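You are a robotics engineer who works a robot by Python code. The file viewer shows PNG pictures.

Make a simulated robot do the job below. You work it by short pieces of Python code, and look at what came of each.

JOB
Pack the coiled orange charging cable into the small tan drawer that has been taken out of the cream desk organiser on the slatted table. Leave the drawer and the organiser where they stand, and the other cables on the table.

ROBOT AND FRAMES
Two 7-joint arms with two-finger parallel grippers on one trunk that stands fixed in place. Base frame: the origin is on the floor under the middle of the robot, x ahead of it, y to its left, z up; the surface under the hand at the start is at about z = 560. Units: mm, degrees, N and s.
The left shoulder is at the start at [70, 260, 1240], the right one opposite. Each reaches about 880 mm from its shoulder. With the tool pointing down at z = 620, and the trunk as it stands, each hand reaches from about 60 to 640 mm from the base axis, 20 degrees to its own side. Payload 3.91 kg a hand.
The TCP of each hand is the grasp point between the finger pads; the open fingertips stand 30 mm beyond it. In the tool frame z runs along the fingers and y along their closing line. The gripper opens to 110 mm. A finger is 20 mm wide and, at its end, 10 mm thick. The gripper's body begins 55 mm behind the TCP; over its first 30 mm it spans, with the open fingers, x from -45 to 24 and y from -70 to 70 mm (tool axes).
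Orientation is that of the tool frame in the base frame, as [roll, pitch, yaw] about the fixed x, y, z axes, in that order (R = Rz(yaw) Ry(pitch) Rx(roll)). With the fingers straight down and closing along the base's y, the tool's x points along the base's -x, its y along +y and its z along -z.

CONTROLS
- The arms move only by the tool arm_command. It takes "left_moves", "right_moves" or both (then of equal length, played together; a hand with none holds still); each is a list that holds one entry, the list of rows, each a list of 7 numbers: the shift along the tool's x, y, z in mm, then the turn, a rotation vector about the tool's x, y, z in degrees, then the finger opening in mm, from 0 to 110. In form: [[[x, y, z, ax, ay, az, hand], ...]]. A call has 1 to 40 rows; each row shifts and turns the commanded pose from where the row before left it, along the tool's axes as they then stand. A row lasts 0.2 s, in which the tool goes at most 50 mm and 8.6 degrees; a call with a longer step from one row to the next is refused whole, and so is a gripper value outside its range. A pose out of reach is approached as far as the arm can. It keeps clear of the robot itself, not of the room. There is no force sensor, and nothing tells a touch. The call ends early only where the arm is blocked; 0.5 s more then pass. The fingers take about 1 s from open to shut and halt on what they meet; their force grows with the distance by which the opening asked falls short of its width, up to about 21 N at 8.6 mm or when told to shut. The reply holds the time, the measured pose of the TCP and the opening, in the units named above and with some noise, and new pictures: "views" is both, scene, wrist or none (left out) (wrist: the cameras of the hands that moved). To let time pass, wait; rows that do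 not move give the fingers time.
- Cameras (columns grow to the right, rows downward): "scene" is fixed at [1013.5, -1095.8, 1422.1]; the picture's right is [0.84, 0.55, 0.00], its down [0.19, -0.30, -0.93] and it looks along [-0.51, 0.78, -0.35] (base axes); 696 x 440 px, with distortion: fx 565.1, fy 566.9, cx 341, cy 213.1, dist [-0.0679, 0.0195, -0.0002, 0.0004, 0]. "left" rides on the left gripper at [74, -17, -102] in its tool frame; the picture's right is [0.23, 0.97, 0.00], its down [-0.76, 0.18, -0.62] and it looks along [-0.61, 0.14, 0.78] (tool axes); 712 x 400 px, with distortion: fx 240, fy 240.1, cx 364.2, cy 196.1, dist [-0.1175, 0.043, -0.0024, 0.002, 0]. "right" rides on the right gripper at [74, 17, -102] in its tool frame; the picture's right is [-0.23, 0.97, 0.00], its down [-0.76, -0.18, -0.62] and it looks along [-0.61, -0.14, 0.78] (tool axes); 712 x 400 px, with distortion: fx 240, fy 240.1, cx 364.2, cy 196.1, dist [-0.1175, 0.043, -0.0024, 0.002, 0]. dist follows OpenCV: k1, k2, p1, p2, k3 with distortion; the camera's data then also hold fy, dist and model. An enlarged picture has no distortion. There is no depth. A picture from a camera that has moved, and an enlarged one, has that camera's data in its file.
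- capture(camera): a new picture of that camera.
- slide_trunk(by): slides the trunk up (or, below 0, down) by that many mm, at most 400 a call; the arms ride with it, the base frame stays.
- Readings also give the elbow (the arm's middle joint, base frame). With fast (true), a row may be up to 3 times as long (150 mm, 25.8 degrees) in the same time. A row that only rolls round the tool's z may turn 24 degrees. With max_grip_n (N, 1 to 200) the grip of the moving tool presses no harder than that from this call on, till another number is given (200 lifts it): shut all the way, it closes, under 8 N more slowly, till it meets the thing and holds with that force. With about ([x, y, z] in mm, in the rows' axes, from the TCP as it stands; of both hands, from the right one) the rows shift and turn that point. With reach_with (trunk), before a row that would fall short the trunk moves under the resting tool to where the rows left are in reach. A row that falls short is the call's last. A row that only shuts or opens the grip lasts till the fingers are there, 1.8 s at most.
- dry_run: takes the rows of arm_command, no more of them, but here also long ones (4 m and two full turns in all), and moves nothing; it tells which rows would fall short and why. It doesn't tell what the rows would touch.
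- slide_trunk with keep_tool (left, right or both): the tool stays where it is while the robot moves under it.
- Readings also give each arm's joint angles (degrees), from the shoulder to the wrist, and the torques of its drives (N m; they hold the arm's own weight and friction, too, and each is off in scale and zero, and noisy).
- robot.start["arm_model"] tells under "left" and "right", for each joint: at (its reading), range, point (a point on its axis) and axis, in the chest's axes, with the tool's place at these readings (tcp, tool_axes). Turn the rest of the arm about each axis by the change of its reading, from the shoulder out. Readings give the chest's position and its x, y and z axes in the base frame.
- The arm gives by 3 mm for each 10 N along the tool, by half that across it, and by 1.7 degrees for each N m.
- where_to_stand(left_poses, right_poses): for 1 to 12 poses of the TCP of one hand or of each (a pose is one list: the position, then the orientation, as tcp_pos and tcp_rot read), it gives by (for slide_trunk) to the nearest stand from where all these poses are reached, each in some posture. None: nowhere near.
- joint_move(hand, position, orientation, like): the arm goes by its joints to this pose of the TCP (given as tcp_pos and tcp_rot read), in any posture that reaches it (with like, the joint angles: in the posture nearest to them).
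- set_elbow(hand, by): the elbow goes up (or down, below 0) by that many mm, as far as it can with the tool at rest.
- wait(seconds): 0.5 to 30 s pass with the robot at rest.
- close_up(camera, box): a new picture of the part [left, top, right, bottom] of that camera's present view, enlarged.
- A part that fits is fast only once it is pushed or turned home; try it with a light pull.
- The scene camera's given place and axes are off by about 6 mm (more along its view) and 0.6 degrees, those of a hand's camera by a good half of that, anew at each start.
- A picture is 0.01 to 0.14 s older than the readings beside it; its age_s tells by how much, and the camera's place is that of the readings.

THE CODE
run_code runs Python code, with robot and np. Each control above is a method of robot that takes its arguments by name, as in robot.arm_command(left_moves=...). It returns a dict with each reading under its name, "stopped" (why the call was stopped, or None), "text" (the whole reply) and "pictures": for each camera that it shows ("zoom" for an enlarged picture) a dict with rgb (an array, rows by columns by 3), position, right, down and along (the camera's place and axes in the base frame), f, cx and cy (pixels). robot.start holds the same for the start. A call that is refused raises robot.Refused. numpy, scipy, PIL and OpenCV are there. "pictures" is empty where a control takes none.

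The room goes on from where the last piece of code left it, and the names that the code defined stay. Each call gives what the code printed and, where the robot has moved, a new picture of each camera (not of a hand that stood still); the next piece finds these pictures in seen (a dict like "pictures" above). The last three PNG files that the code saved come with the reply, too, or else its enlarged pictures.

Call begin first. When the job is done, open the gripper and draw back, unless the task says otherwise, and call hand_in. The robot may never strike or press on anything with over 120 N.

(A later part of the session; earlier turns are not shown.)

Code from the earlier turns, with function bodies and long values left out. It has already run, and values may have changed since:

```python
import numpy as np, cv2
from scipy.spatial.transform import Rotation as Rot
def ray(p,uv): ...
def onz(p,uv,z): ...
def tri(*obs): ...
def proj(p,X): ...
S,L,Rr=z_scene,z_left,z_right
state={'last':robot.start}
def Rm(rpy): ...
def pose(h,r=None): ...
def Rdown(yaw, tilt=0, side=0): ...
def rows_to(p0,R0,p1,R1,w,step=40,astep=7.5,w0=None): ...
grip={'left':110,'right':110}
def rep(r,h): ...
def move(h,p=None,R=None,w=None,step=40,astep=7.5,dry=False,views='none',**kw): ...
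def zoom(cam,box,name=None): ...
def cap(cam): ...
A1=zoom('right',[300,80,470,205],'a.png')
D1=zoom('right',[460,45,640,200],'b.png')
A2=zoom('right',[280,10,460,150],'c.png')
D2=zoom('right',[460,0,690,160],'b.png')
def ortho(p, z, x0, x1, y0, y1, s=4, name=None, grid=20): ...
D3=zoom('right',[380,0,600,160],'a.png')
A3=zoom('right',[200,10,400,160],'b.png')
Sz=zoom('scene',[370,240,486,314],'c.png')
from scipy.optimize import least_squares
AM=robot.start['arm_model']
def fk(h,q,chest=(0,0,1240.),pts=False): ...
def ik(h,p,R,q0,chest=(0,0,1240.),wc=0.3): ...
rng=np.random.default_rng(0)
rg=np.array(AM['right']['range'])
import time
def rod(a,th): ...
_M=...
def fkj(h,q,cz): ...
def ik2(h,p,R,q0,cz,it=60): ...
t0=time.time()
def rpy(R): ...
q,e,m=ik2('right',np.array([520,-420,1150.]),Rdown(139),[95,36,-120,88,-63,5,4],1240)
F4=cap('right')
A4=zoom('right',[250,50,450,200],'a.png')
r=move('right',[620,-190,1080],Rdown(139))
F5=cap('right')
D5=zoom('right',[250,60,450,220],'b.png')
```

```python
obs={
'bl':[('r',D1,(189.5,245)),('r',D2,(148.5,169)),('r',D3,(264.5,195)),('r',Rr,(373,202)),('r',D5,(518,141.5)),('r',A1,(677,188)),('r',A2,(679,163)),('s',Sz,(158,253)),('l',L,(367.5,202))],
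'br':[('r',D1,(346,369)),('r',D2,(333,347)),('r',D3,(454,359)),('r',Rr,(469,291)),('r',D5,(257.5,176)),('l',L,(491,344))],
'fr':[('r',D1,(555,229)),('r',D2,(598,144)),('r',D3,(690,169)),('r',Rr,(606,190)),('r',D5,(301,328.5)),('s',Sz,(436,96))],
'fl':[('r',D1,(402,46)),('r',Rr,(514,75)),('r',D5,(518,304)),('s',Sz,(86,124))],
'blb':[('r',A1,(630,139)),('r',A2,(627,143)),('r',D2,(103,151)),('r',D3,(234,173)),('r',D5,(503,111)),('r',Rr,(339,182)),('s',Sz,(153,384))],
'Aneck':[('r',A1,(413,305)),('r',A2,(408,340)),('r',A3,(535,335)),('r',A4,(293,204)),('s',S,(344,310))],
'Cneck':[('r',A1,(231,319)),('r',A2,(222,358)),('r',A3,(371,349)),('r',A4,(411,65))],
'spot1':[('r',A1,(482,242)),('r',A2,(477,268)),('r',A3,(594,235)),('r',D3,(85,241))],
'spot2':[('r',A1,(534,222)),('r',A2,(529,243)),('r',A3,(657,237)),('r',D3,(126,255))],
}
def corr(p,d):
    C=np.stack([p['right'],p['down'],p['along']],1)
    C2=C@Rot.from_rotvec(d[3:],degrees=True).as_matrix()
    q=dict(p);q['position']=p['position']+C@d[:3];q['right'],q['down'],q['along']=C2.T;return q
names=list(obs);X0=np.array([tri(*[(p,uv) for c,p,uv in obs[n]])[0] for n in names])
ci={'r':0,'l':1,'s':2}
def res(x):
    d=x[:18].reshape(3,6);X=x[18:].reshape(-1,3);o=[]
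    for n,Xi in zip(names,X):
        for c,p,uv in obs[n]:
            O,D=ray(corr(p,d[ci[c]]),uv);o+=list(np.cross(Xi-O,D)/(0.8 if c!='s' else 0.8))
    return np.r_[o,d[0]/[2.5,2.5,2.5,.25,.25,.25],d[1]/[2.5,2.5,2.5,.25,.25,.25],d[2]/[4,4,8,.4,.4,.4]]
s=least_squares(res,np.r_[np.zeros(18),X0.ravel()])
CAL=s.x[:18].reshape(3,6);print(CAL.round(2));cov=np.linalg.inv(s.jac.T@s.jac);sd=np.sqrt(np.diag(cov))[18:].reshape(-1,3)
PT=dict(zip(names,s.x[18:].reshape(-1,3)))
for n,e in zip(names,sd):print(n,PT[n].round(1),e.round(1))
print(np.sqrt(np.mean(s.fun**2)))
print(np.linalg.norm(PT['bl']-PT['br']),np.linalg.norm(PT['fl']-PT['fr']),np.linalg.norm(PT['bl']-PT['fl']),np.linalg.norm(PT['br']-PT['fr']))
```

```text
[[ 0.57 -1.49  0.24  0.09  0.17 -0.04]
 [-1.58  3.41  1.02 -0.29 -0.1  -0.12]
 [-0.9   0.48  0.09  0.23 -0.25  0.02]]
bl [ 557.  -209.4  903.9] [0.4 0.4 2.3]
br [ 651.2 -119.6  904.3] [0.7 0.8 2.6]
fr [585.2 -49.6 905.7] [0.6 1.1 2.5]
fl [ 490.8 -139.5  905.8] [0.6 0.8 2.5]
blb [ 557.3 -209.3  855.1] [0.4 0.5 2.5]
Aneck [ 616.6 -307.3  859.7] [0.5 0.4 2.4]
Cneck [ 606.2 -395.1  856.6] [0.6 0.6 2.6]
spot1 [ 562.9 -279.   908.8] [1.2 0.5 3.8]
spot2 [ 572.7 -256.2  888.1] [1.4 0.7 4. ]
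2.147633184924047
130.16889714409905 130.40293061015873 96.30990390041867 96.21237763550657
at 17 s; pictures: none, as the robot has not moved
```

```python
for n in ['spot1','spot2']:
    print([onz(p,uv,855).round(1) for c,p,uv in obs[n]])
obs.pop('spot1');obs.pop('spot2')
names=list(obs);X0=np.array([tri(*[(p,uv) for c,p,uv in obs[n]])[0] for n in names])
s=least_squares(res,np.r_[np.zeros(18),X0.ravel()])
CAL=s.x[:18].reshape(3,6);print(CAL.round(2));cov=np.linalg.inv(s.jac.T@s.jac);sd=np.sqrt(np.diag(cov))[18:].reshape(-1,3)
PT=dict(zip(names,s.x[18:].reshape(-1,3)))
for n,e in zip(names,sd):print(n,PT[n].round(1),e.round(1))
print(np.sqrt(np.mean(s.fun**2)))
cR=lambda p:corr(p,CAL[0]);cL=lambda p:corr(p,CAL[1]);cS=lambda p:corr(p,CAL[2])
ortho(cR(F4),855,440,780,-480,-20,2,'a.png');ortho(cR(F5),965,540,880,-380,80,2,'b.png');
ortho(cR(A4),857,460,680,-460,-240,4,'c.png');
```

```text
[array([ 594.3, -272.7,  855. ]), array([ 593.8, -273.4,  855. ]), array([ 577.5, -271.9,  855. ]), array([ 573.2, -285.1,  855. ])]
[array([ 589.5, -249.2,  855. ]), array([ 588.3, -250.4,  855. ]), array([ 585.2, -242.7,  855. ]), array([ 584.7, -265.9,  855. ])]
[[ 0.64 -0.65  0.51  0.28  0.1   0.08]
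 [-1.7   3.5   1.11 -0.3  -0.11 -0.11]
 [-1.24  0.76 -1.35  0.25 -0.22  0.07]]
bl [ 557.2 -209.5  904. ] [0.4 0.4 2.3]
br [ 651.6 -119.9  904.2] [0.7 0.8 2.6]
fr [585.8 -49.8 905.9] [0.6 1.1 2.5]
fl [ 491.2 -139.4  905.9] [0.6 0.8 2.5]
blb [ 557.4 -209.2  855. ] [0.4 0.5 2.5]
Aneck [ 616.7 -307.5  859.3] [0.5 0.4 2.4]
Cneck [ 606.1 -395.4  855.9] [0.6 0.6 2.7]
0.6388792517831869
at 17 s; pictures: a.png, b.png, c.png
```

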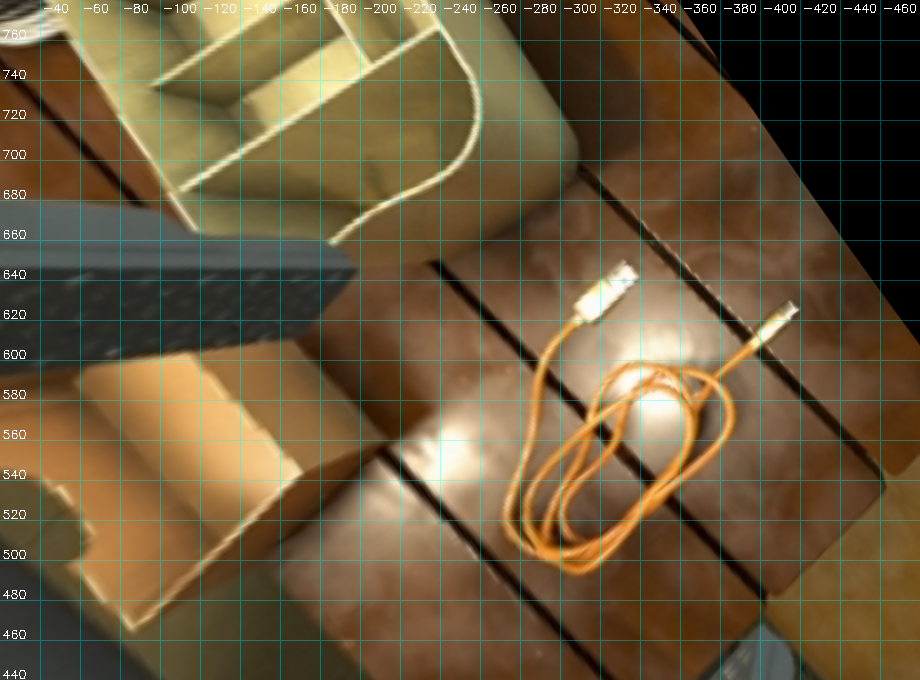

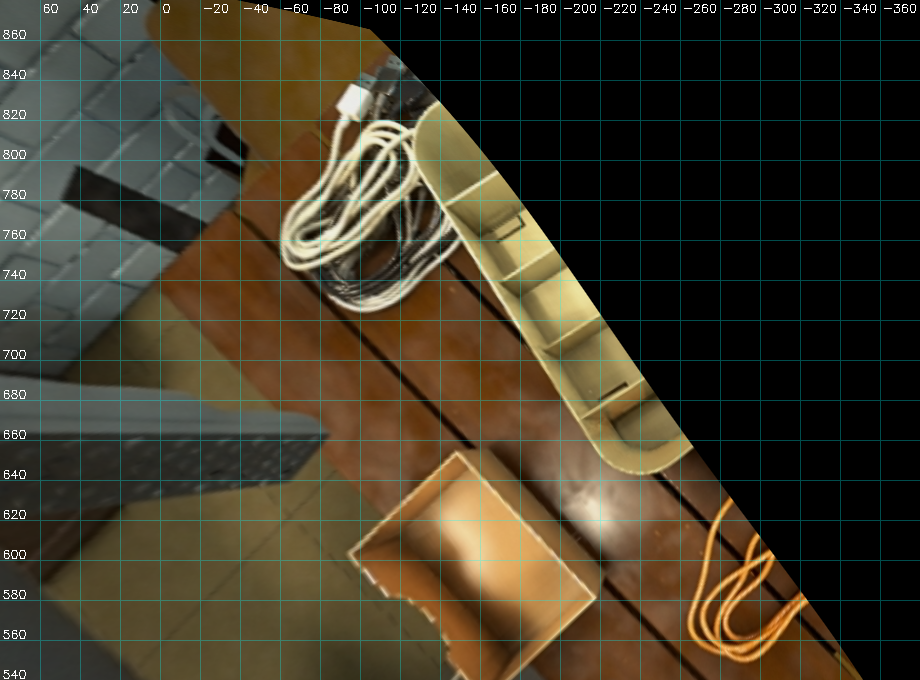

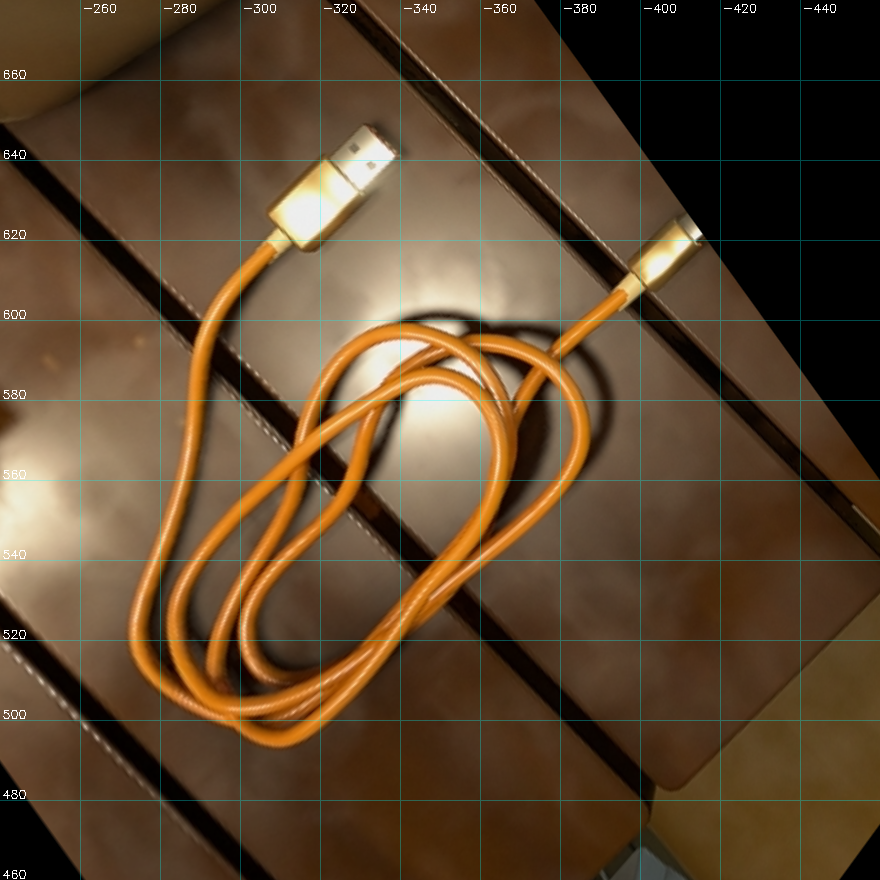

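```python
r=move('right',[562,-318,1060],Rdown(139))
r=move('right',[562,-318,925],Rdown(139),step=30)
print(r['right_joint angles'])
G1=zoom('right',[200,0,520,220],'a.png')
zoom('scene',[310,240,470,380],'b.png');
```

```text
right t 18.8 pos [562.0, -320.1, 1058.0] rot [-179.4, 0.1, -40.9] w 110.0 stopped None
right t 20.3 pos [563.3, -318.3, 924.3] rot [179.7, 0.0, -41.0] w 110.0 stopped None
[85.2, 31.0, -121.5, 77.3, -56.2, 3.0, -0.7]
at 20 s; pictures: scene, right, a.png, b.png
```

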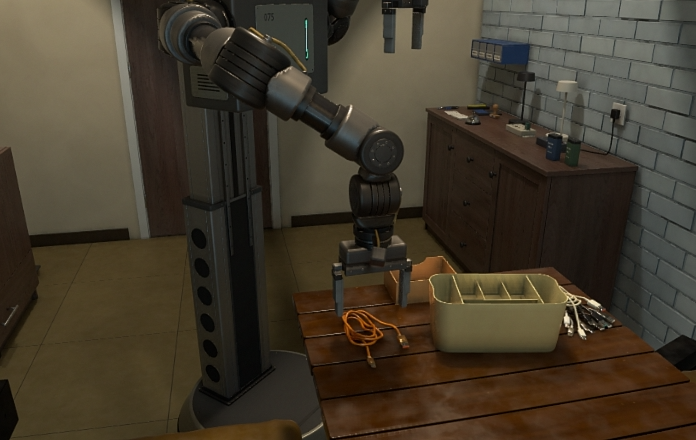

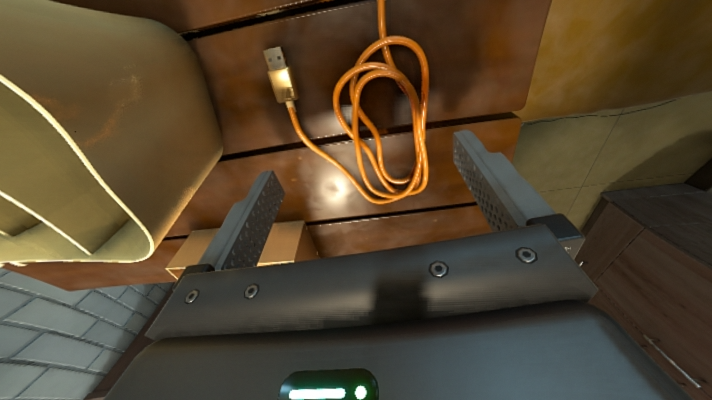

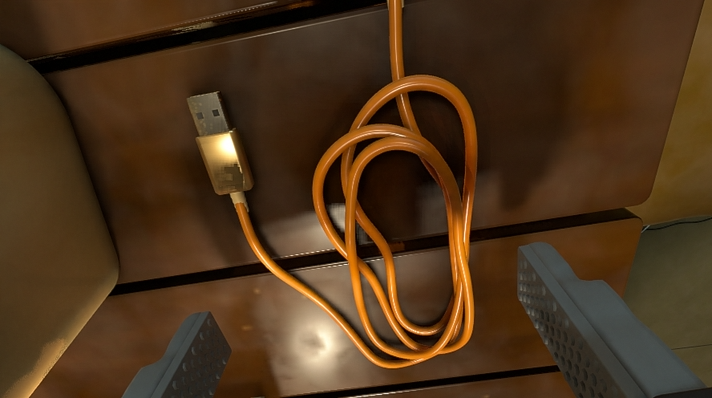

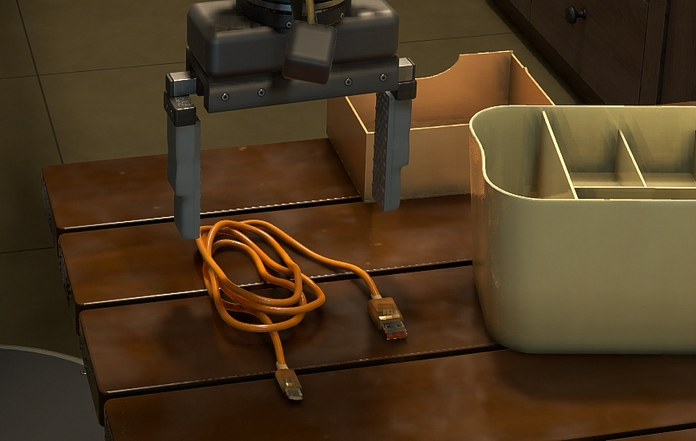

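```python
def step(h,d,w=None,n=1,rv=(0,0,0),hold=0,**kw):
    # d in base frame, relative to the commanded pose
    p0,R0=pose(h); w=grip[h] if w is None else w
    rows=rows_n(R0,np.array(d,float),np.array(rv,float),n,grip[h],w)+[[0,0,0,0,0,0,float(w)]]*hold
    grip[h]=w
    r=robot.arm_command(**{h+'_moves':[rows]},**kw);state['last']=r;return r
def rows_n(R0,d,rv,n,w0,w):
    rows=[];R=R0.copy();rvt=R0.T@rv/n;dR=Rot.from_rotvec(rvt,degrees=True).as_matrix()
    for i in range(n):
        rows.append([float(x) for x in (*(R.T@d/n),*rvt,w0+(w-w0)*(i+1)/n)]);R=R@dR
    return rows
r=move('right',[562,-318,893],Rdown(139),step=15)
print(r['right_joint torques'])
for i in range(6):
    r=step('right',[0,0,-1.2],hold=1);print(r['right_tcp_pos'],r['right_tcp_rot'],r['right_joint torques'],r['stopped'])
zoom('scene',[325,285,425,350],'b.png');
G2=zoom('right',[230,60,520,220],'a.png')
```

```text
right t 21.4 pos [561.5, -317.1, 895.1] rot [-180.0, 0.2, -40.9] w 110.0 stopped None
[27.22, 0.47, 7.08, -0.03, 0.12, -0.09, 0.04]
[561.4, -318.5, 893.3] [-179.9, 0.2, -40.9] [26.92, 0.15, 7.09, -1.08, 0.13, 0.04, -0.01] None
[562.2, -316.8, 891.6] [-179.9, 0.2, -40.9] [27.47, 0.88, 7.5, -0.14, 0.05, -0.13, 0.04] None
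[561.8, -316.3, 891.3] [-179.9, 0.2, -40.9] [26.94, 0.28, 7.21, -0.58, 0.11, -0.06, -0.03] None
[561.6, -317.0, 889.8] [-179.9, 0.2, -40.9] [26.6, 0.18, 7.31, -0.19, 0.02, -0.11, 0.03] None
[560.8, -317.7, 888.1] [-179.9, 0.2, -40.9] [26.8, 0.25, 7.03, -0.66, 0.11, -0.07, 0.0] None
[561.3, -317.8, 887.0] [-179.9, 0.2, -40.9] [27.14, 0.29, 6.91, -0.7, 0.07, -0.06, 0.01] None
at 25 s; pictures: scene, right, b.png, a.png
```

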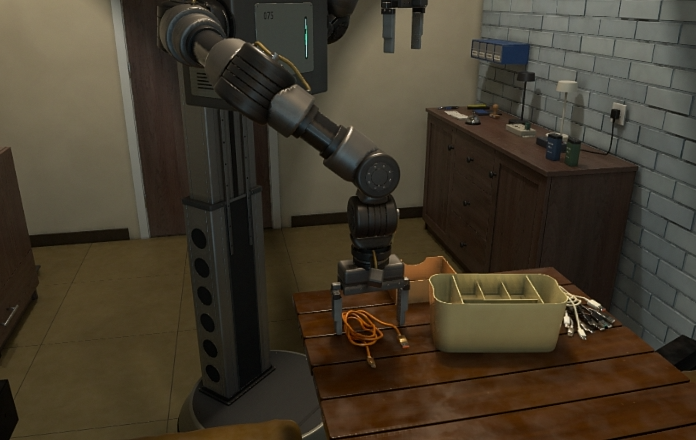

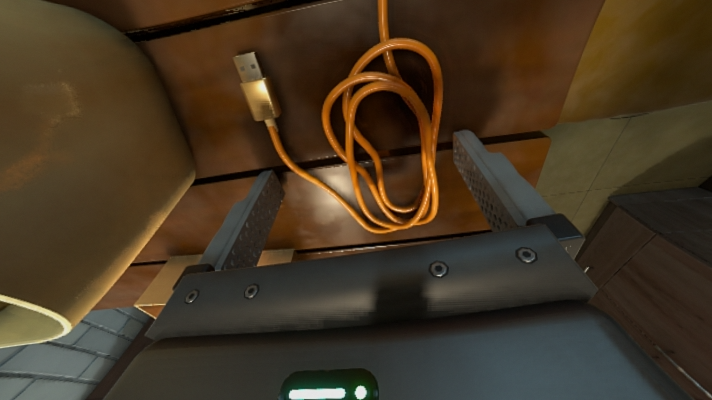

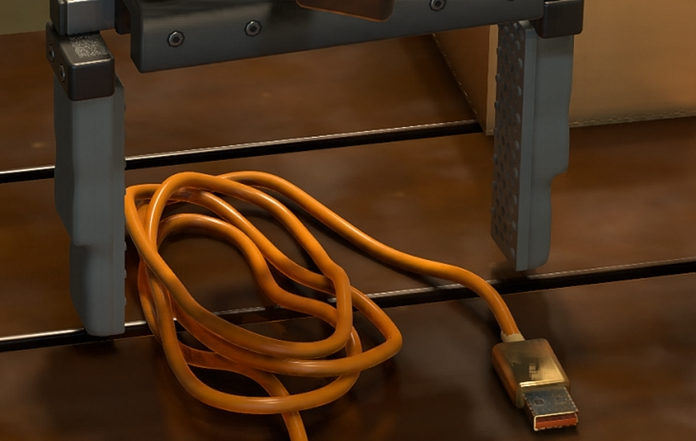

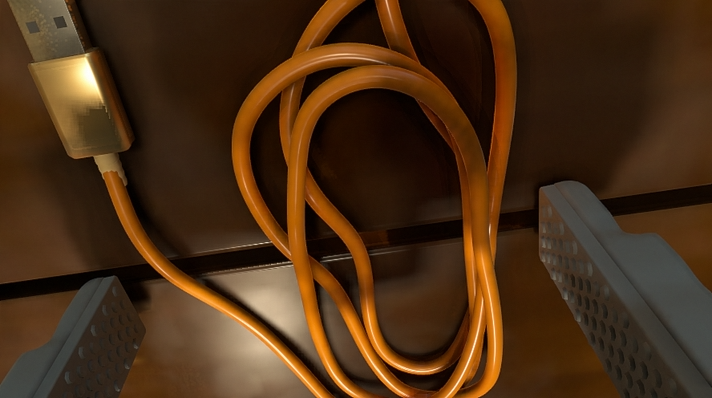

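```python
for i in range(6):
    r=step('right',[0,0,-1.0],hold=1);print(r['right_tcp_pos'],r['right_tcp_rot'],r['right_joint torques'],r['stopped'])
    if r['right_joint torques'][0]<25.3: break
zoom('scene',[325,285,425,350],'b.png');
G2=zoom('right',[230,60,520,220],'a.png')
```

```text
[560.1, -318.2, 887.2] [-179.9, 0.2, -40.9] [26.78, 1.02, 6.97, -0.24, 0.1, -0.08, 0.01] None
[561.1, -317.7, 885.3] [-179.9, 0.2, -40.9] [27.13, 0.27, 6.94, -0.56, 0.06, -0.06, 0.01] None
[560.9, -317.0, 885.2] [-179.9, 0.1, -40.9] [26.6, 0.18, 6.78, -0.85, 0.12, 0.11, -0.03] None
[559.9, -318.5, 882.7] [-179.9, 0.2, -40.9] [27.09, 0.43, 6.93, -0.32, 0.07, -0.04, -0.01] None
[561.3, -318.6, 883.1] [-179.9, 0.2, -40.9] [26.95, 0.33, 6.99, -0.91, 0.12, -0.03, -0.01] None
[561.3, -318.6, 883.1] [-179.9, 0.1, -40.9] [27.29, 0.65, 6.97, -0.34, 0.02, -0.02, 0.02] None
at 28 s; pictures: scene, right, b.png, a.png
```

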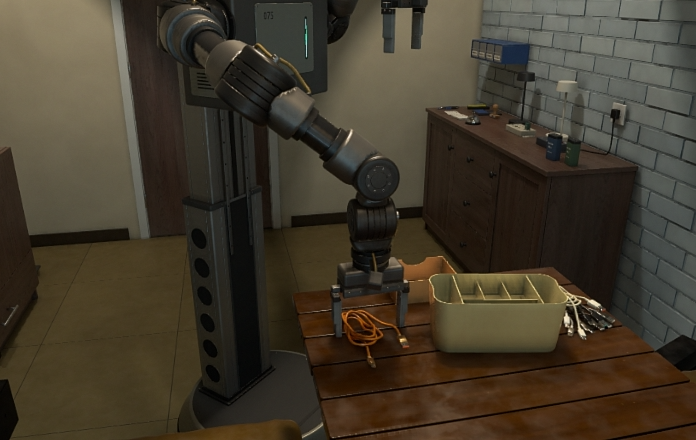

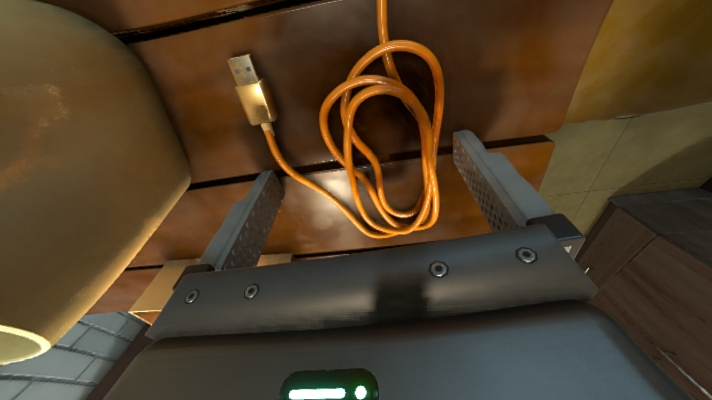

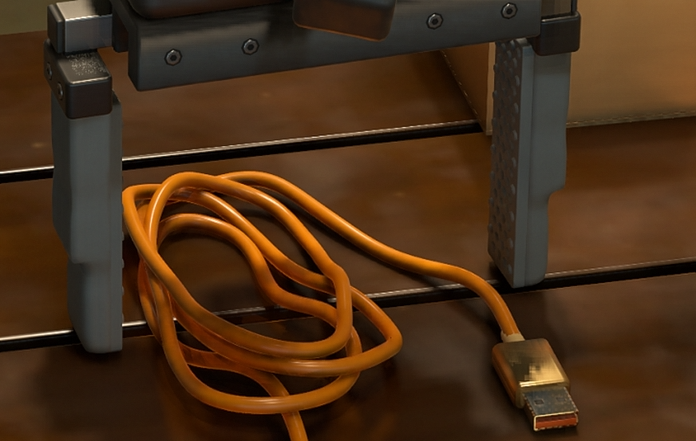

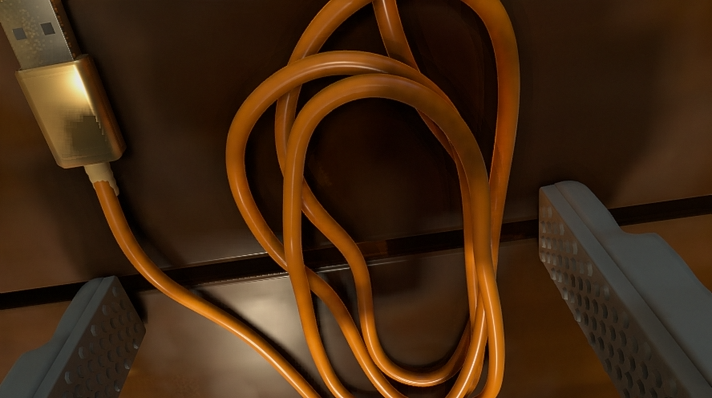

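```python
for i in range(4):
    r=step('right',[0,0,-1.0],hold=1);print(r['right_tcp_pos'],r['right_tcp_rot'],r['right_joint torques'],r['stopped'])
    if r['right_joint torques'][0]<25.8: break
zoom('scene',[325,285,425,350],'b.png');
```

```text
[561.3, -317.8, 881.3] [-179.9, 0.1, -40.9] [26.78, 0.31, 7.19, -0.2, 0.03, -0.13, 0.02] None
[560.5, -317.2, 879.8] [-180.0, 0.1, -40.9] [26.4, 0.22, 6.53, -0.97, 0.09, 0.08, 0.0] None
[560.5, -317.1, 879.8] [-180.0, 0.1, -40.9] [25.32, 0.06, 6.41, -0.91, 0.08, 0.09, -0.03] None
at 30 s; pictures: scene, b.png
```

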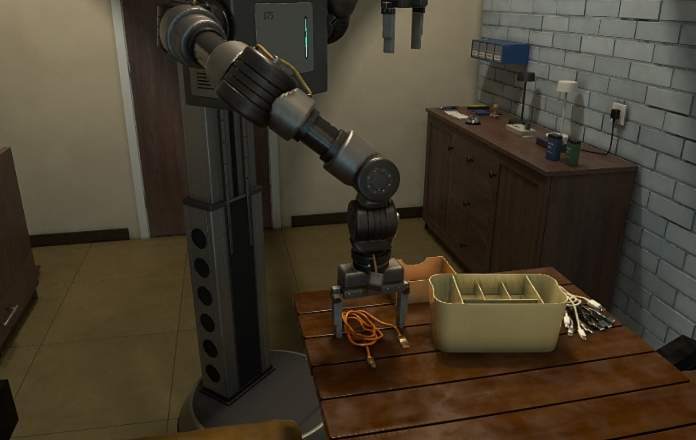

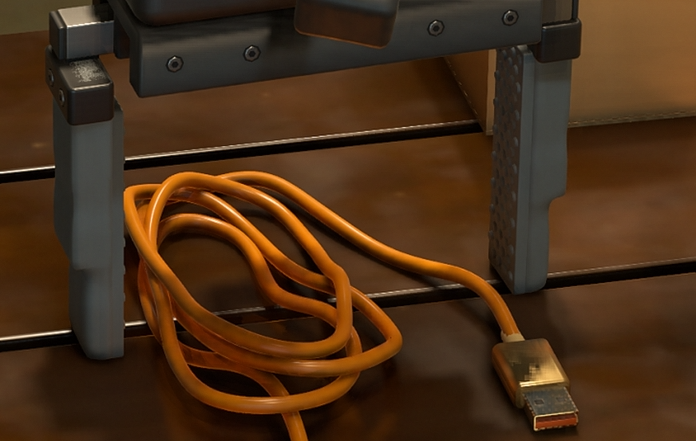

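```python
r=step('right',[0,0,1.6],hold=1);print(r['right_tcp_pos'],r['right_joint torques'])
r=step('right',[0,0,0],w=50,n=10,hold=2,max_grip_n=12);rep(r,'right');print(r['right_joint torques'])
zoom('scene',[325,285,425,375],'b.png');
G2=zoom('right',[200,0,520,240],'a.png')
```

```text
[560.6, -317.1, 879.8] [26.75, 0.67, 6.73, -1.12, 0.07, -0.02, -0.02]
right t 40.0 pos [560.2, -317.5, 879.8] rot [-180.0, 0.2, -41.0] w 52.7 stopped None
[26.92, 0.63, 6.9, -0.75, 0.17, -0.01, -0.03]
at 40 s; pictures: scene, right, b.png, a.png
```

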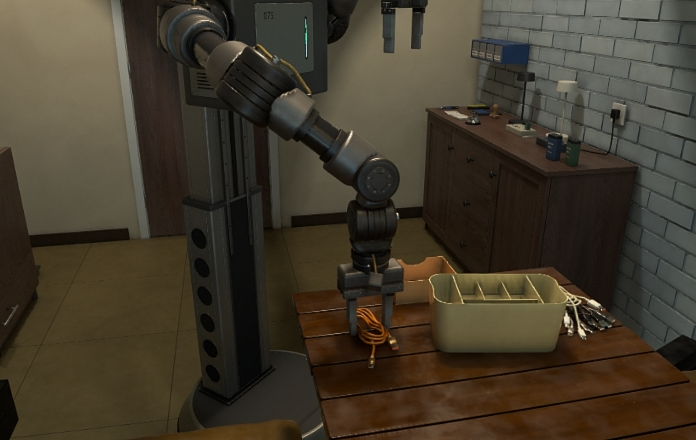

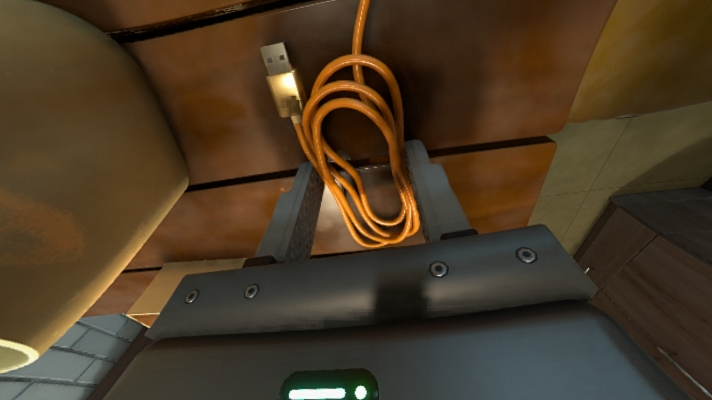

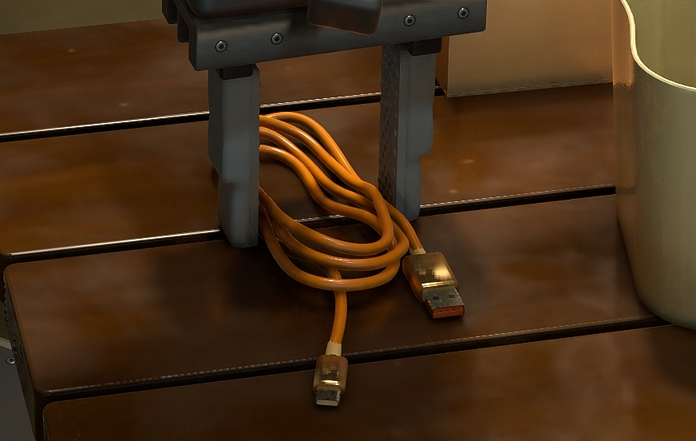

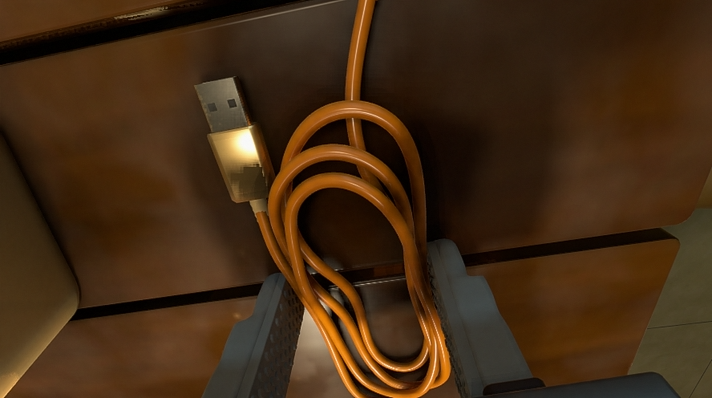

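```python
r=step('right',[0,0,0.5],w=26,n=4,hold=2,max_grip_n=12);rep(r,'right');print(r['right_joint torques'])
zoom('right',[200,0,520,240],'c.png')
r=step('right',[0,0,0],w=0,n=4,hold=2,max_grip_n=12);rep(r,'right');print(r['right_joint torques'])
zoom('scene',[325,285,425,375],'b.png');
G2=zoom('right',[200,0,520,240],'a.png')
```

```text
right t 42.0 pos [560.4, -317.5, 880.2] rot [-180.0, 0.2, -41.0] w 26.2 stopped None
[27.21, 0.53, 7.04, -0.33, 0.04, -0.01, -0.01]
right t 44.2 pos [561.4, -319.1, 881.1] rot [-180.0, 0.3, -41.0] w 13.5 stopped None
[27.11, 0.62, 6.84, -0.38, 0.0, -0.03, -0.01]
at 44 s; pictures: scene, right, c.png, b.png, a.png
```

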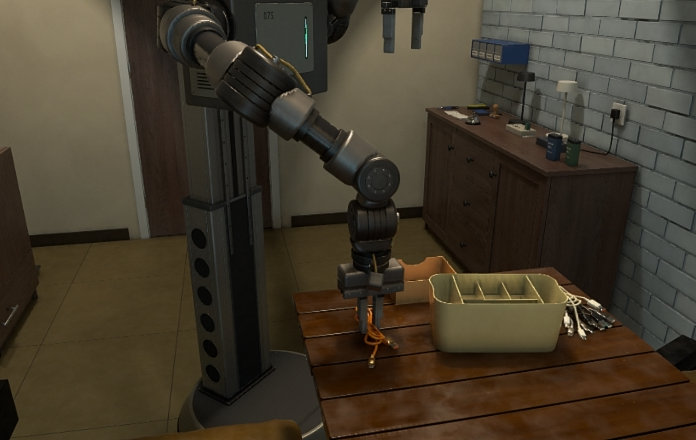

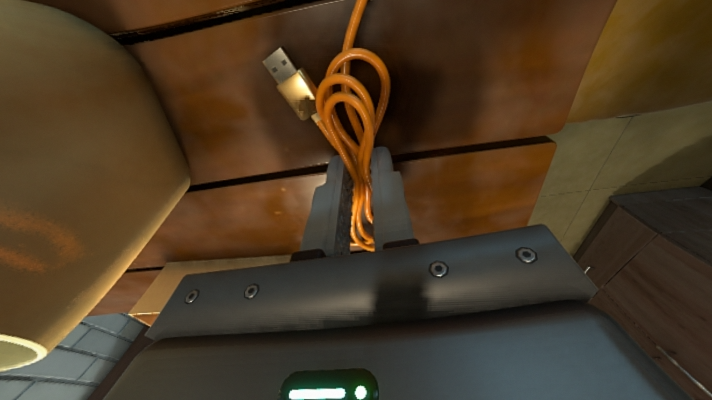

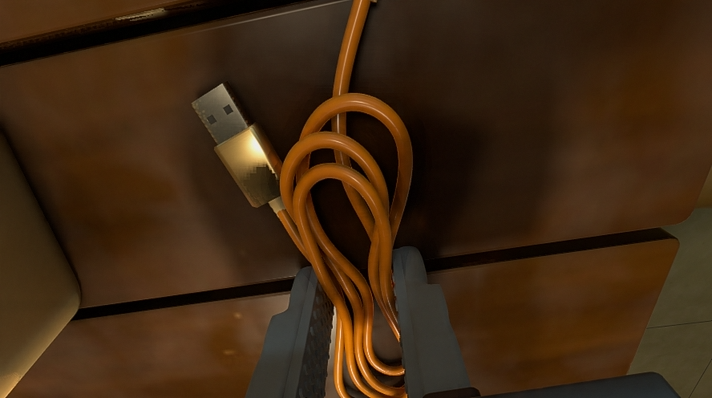

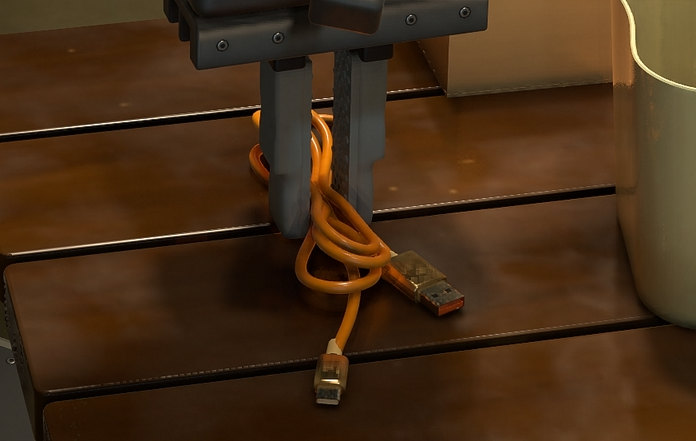

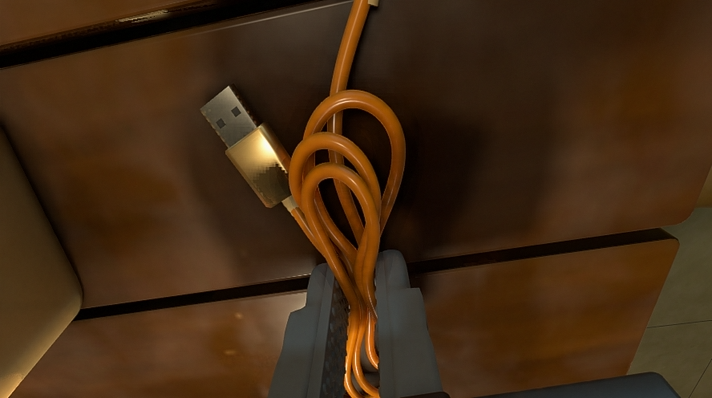

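```python
r=step('right',[0,0,30],n=8,hold=1);rep(r,'right')
zoom('scene',[325,275,425,375],'b.png');
G2=zoom('right',[200,0,520,240],'a.png')
```

```text
right t 46.5 pos [561.9, -318.4, 910.4] rot [-180.0, 0.3, -41.0] w 13.2 stopped None
at 47 s; pictures: scene, right, b.png, a.png
```

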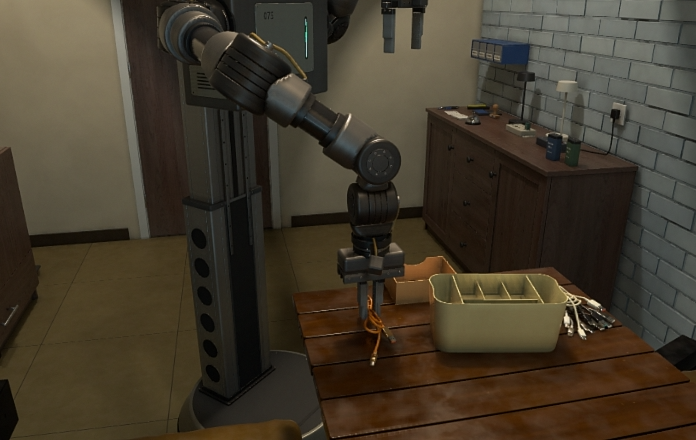

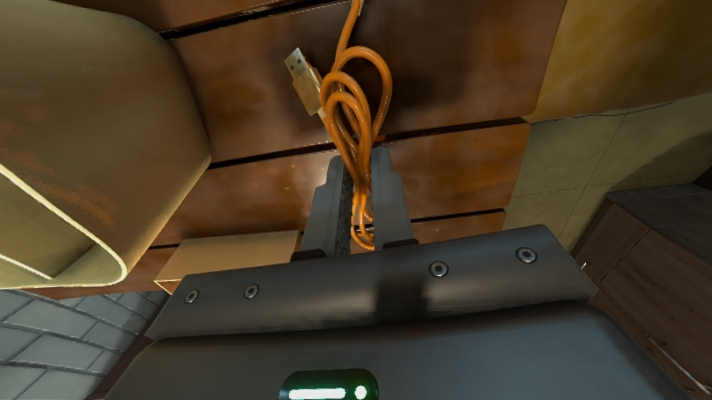

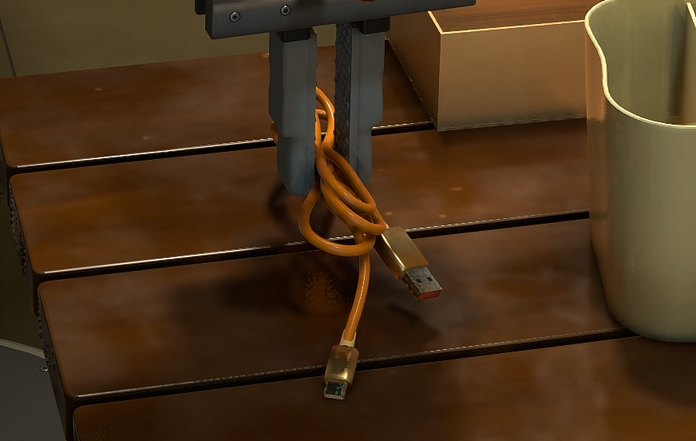

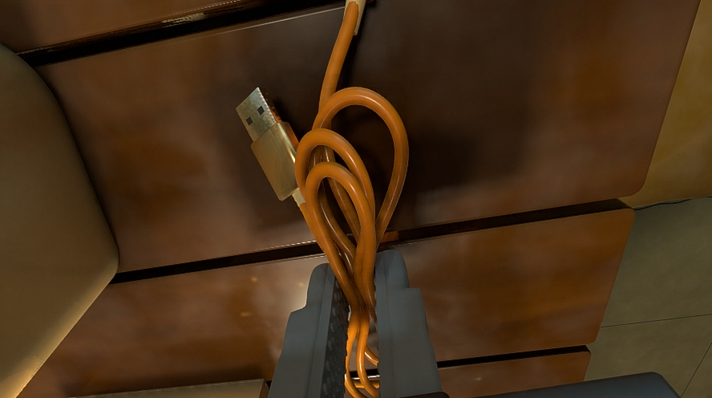

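```python
r=step('right',[0,0,100],n=14,hold=1);rep(r,'right')
zoom('scene',[310,220,450,360],'c.png');
r=move('right',[545,-300,1010],Rdown(43.5),step=15,astep=5);print(r['right_joint angles'])
r=robot.wait(seconds=1);state['last']=r
H1=zoom('scene',[290,220,440,340],'b.png');
H2=zoom('right',[200,0,520,240],'a.png')
```

```text
right t 49.8 pos [561.5, -318.3, 1010.8] rot [-180.0, 0.1, -41.3] w 13.2 stopped None
right t 54.5 pos [544.8, -301.4, 1010.4] rot [-179.8, 0.1, -135.8] w 12.5 stopped None
[87.2, 36.9, -105.0, 90.0, -73.3, -2.3, 98.9]
at 56 s; pictures: scene, right, c.png, b.png, a.png
```

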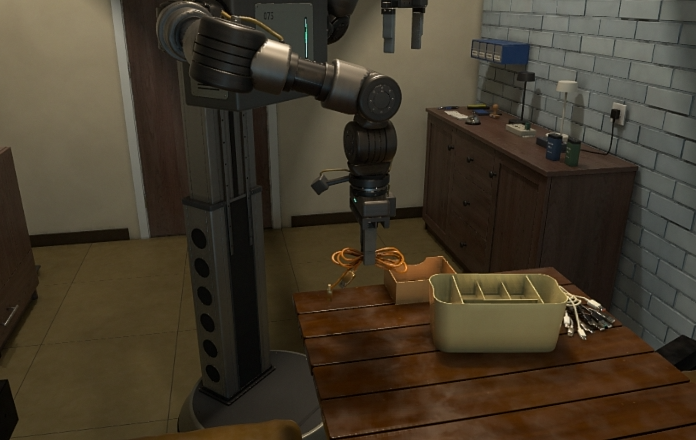

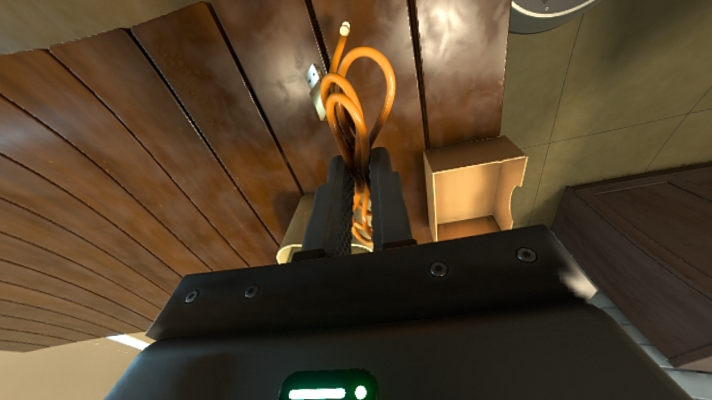

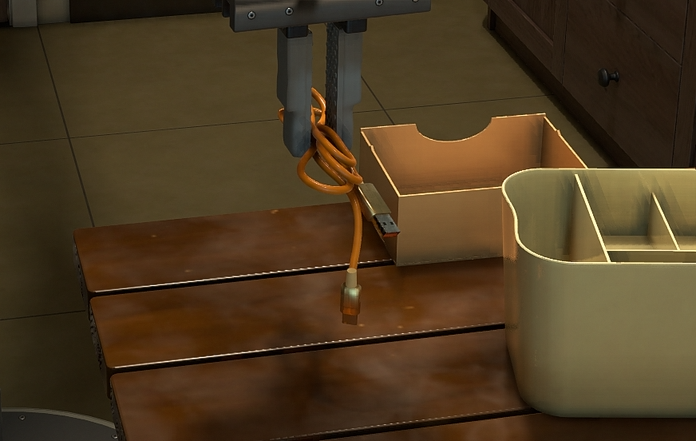

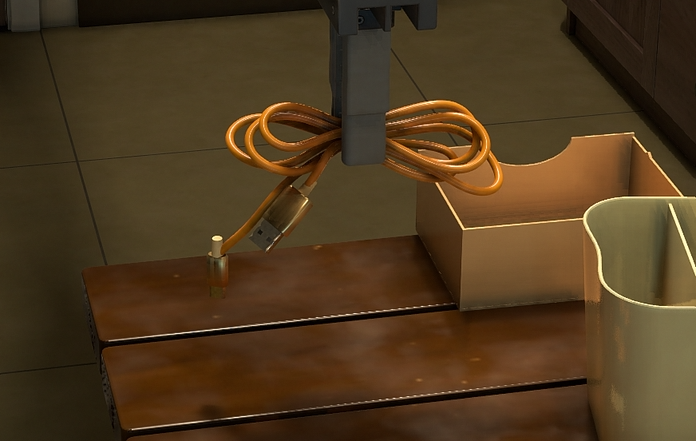

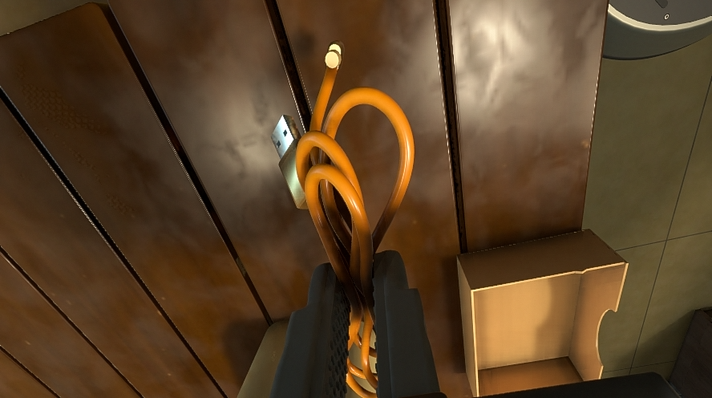

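```python
print(pose('left')[0],state['last']['left_joint angles'])
move('left',[500,70,1120],Rdown(-35),dry=True)
q,e,m=ik2('left',np.array([500,70,1120.]),Rdown(-35),state['last']['left_joint angles'],1368);print(q.round(),e,m)
q,e,m=ik2('left',np.array([540,70,1120.]),Rdown(0),state['last']['left_joint angles'],1368);print(q.round(),e,m)
p0,R0=pose('right')
def tool(X): return (R0.T@(np.array(X)-p0)).round(1)
for n,a,b in [('loop tip',(226,135),(362,89)),('C relief',(217,238),(333,60)),('A tip',(258,246),(280,117))]:
    X,e=tri((cS(H1),a),(cR(H2),b));print(n,X,e,tool(X))
def onplane(p,uv,P0,n):
    o,d=ray(p,uv);return o+d*((P0-o)@n)/(d@n)
for n,a in [('right end',(502,175)),('right end 2',(490,145)),('right low',(485,193)),('top',(440,101)),('C tip',(218,297)),('finger tip',(365,165))]:
    print(n,tool(onplane(cS(H1),a,p0,R0[:,1])),tool(onplane(cS(H1),a,p0-15*R0[:,1],R0[:,1])))
```

```text
[ 456.9  -21.9 1352.8] [146.7, -7.1, -125.1, 93.8, -40.6, 53.3, -162.7]
left hand would fall short: row 4, 5, 6, 7 (row 4: joint 3, 7 at its end (1 is at the shoulder); short by 17.0 mm and 2.0 degrees; another posture of the arm reaches the last pose; with reach_with the robot looks for a place from which the rows are in reach)
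[ 130.  -14. -147.  105.  -10.   26. -172.] 102.07658642743493 0.0
[ 120.   -3. -142.   94.  -35.   27. -172.] 4.4584128921511965 0.0
loop tip [ 489.1 -333.7  990.6] [0.0, 0.0] [63.1 15.8 18.7]
C relief [ 491.3 -345.5  939.6] [0.0, 0.0] [69.8  5.8 69.7]
A tip [ 518.9 -353.6  946.4] [1.8, 1.8] [ 55.4 -19.2  62.9]
right end [-74.3  -0.   45.7] [-69.5 -15.   38.1]
right end 2 [-67.4  -0.   28.5] [-62.8 -15.   21.2]
right low [-65.8  -0.   54.9] [-61.1 -15.   47.1]
top [-41.1  -0.    2.4] [-36.8 -15.   -4.5]
C tip [70.6 -0.  99.6] [ 72.9 -15.   91.1]
finger tip [-3.7  0.  33.7] [ -0.1 -15.   26.3]
at 56 s; pictures: scene
```

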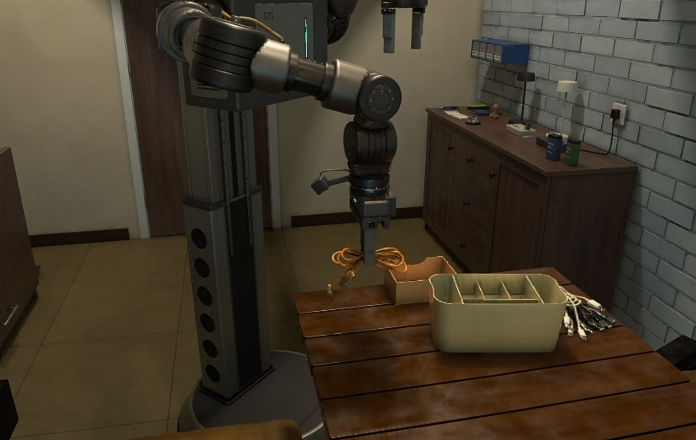

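```python
q=state['last']['left_joint angles']
for s in np.linspace(0,1,6):
    q,e,m=ik2('left',np.array([457,-22,1352.])*(1-s)+s*np.array([620,70,1150.]),Rdown(250*s),q,1368);print(q.round(),round(e,1),round(m))
p0,R0=pose('left')
rows=rows_n(R0,np.array([100,130,-60.]),np.array([0,0,125.]),17,110,110)
R1=Rot.from_euler('z',125,degrees=True).as_matrix()@R0
rows+=rows_n(R1,np.array([63,-38,-142.]),np.array([0,0,125.]),17,110,110)
d=robot.dry_run(left_moves=[rows]);print(d['text'])
if 'every row is in reach' in d['text']:
    r=robot.arm_command(left_moves=[rows]);state['last']=r;rep(r,'left');rep(r,'right')
```

```text
[ 147.   -8. -127.   94.  -38.   54. -162.] 0.0 10
[ 135.   -4. -119.   90.  -57.   45. -124.] 0.0 19
[ 129.   -3. -120.   87.  -59.   40.  -80.] 0.0 20
[ 122.   -2. -122.   82.  -61.   36.  -36.] 0.0 21
[ 116.   -2. -124.   75.  -62.   34.    7.] 0.0 21
[ 109.   -2. -126.   66.  -64.   32.   49.] 0.0 20
every row is in reach
left t 62.9 pos [619.8, 69.9, 1150.6] rot [-179.9, 0.0, 70.1] w 110.0 stopped None
right t 62.9 pos [545.2, -301.4, 1009.5] rot [-179.9, 0.1, -136.2] w 12.4 stopped None
at 63 s; pictures: scene, left
```

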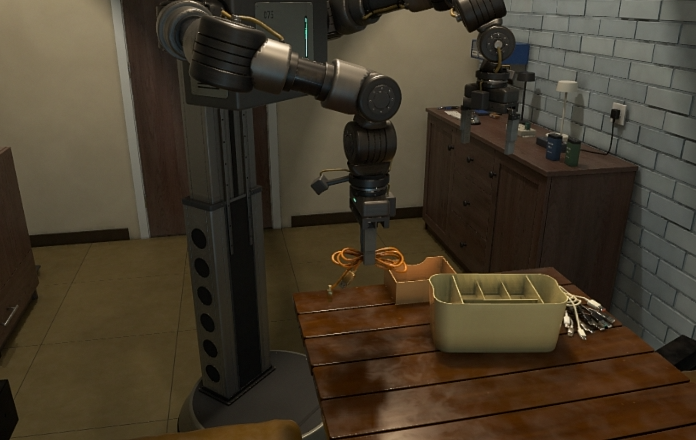

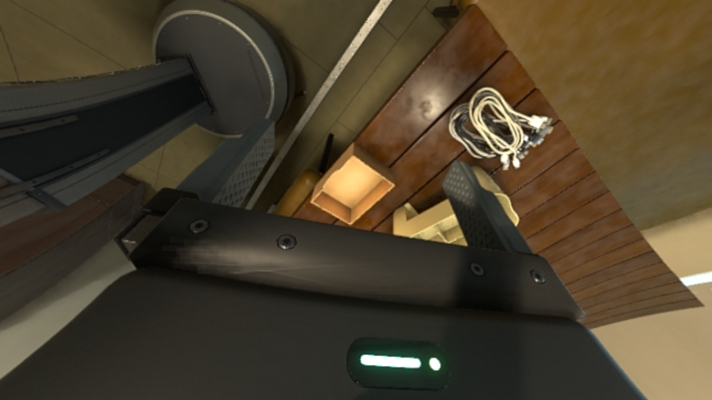

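```python
r=move('left',[620,70,1130],Rdown(250,-15))
DC=np.array([571.4,-129.7]);eL=np.array([np.cos(np.radians(43.5)),np.sin(np.radians(43.5))]);eS=np.array([-eL[1],eL[0]])
def dpt(a,b,z): return np.r_[DC+a*eL+b*eS,z]
def dco(X): X=np.array(X);return np.array([(X[:2]-DC)@eL,(X[:2]-DC)@eS,X[2]]).round(1)
r=move('right',[545,-300,1040],Rdown(43.5),step=15)
move('right',dpt(30,-12,1040),Rdown(20),dry=True)
r=move('right',dpt(30,-12,1040),Rdown(20),step=14,astep=4);print(r['right_joint angles'])
r=robot.wait(seconds=1);state['last']=r
def look():
    global ZS,ZR,ZL
    ZS=zoom('scene',[345,205,495,315],'a.png');ZR=zoom('right',[220,0,520,260],'b.png')
    pl=cap('left');c=proj(pl,dpt(0,0,900))[0]
    ZL=zoom('left',[c[0]-85,c[1]-60,c[0]+85,c[1]+60],'c.png')
look()
```

```text
left t 64.1 pos [620.5, 70.4, 1130.3] rot [180.0, 14.9, 69.9] w 110.0 stopped None
right t 65.2 pos [544.4, -299.2, 1040.4] rot [-179.9, 0.1, -136.2] w 12.4 stopped None
every row is in reach
right t 68.6 pos [601.6, -118.6, 1039.0] rot [179.9, 0.0, -160.2] w 12.0 stopped None
[90.8, 8.0, -111.7, 67.8, -70.0, 8.8, 131.5]
at 70 s; pictures: scene, right, left, a.png, b.png, c.png
```

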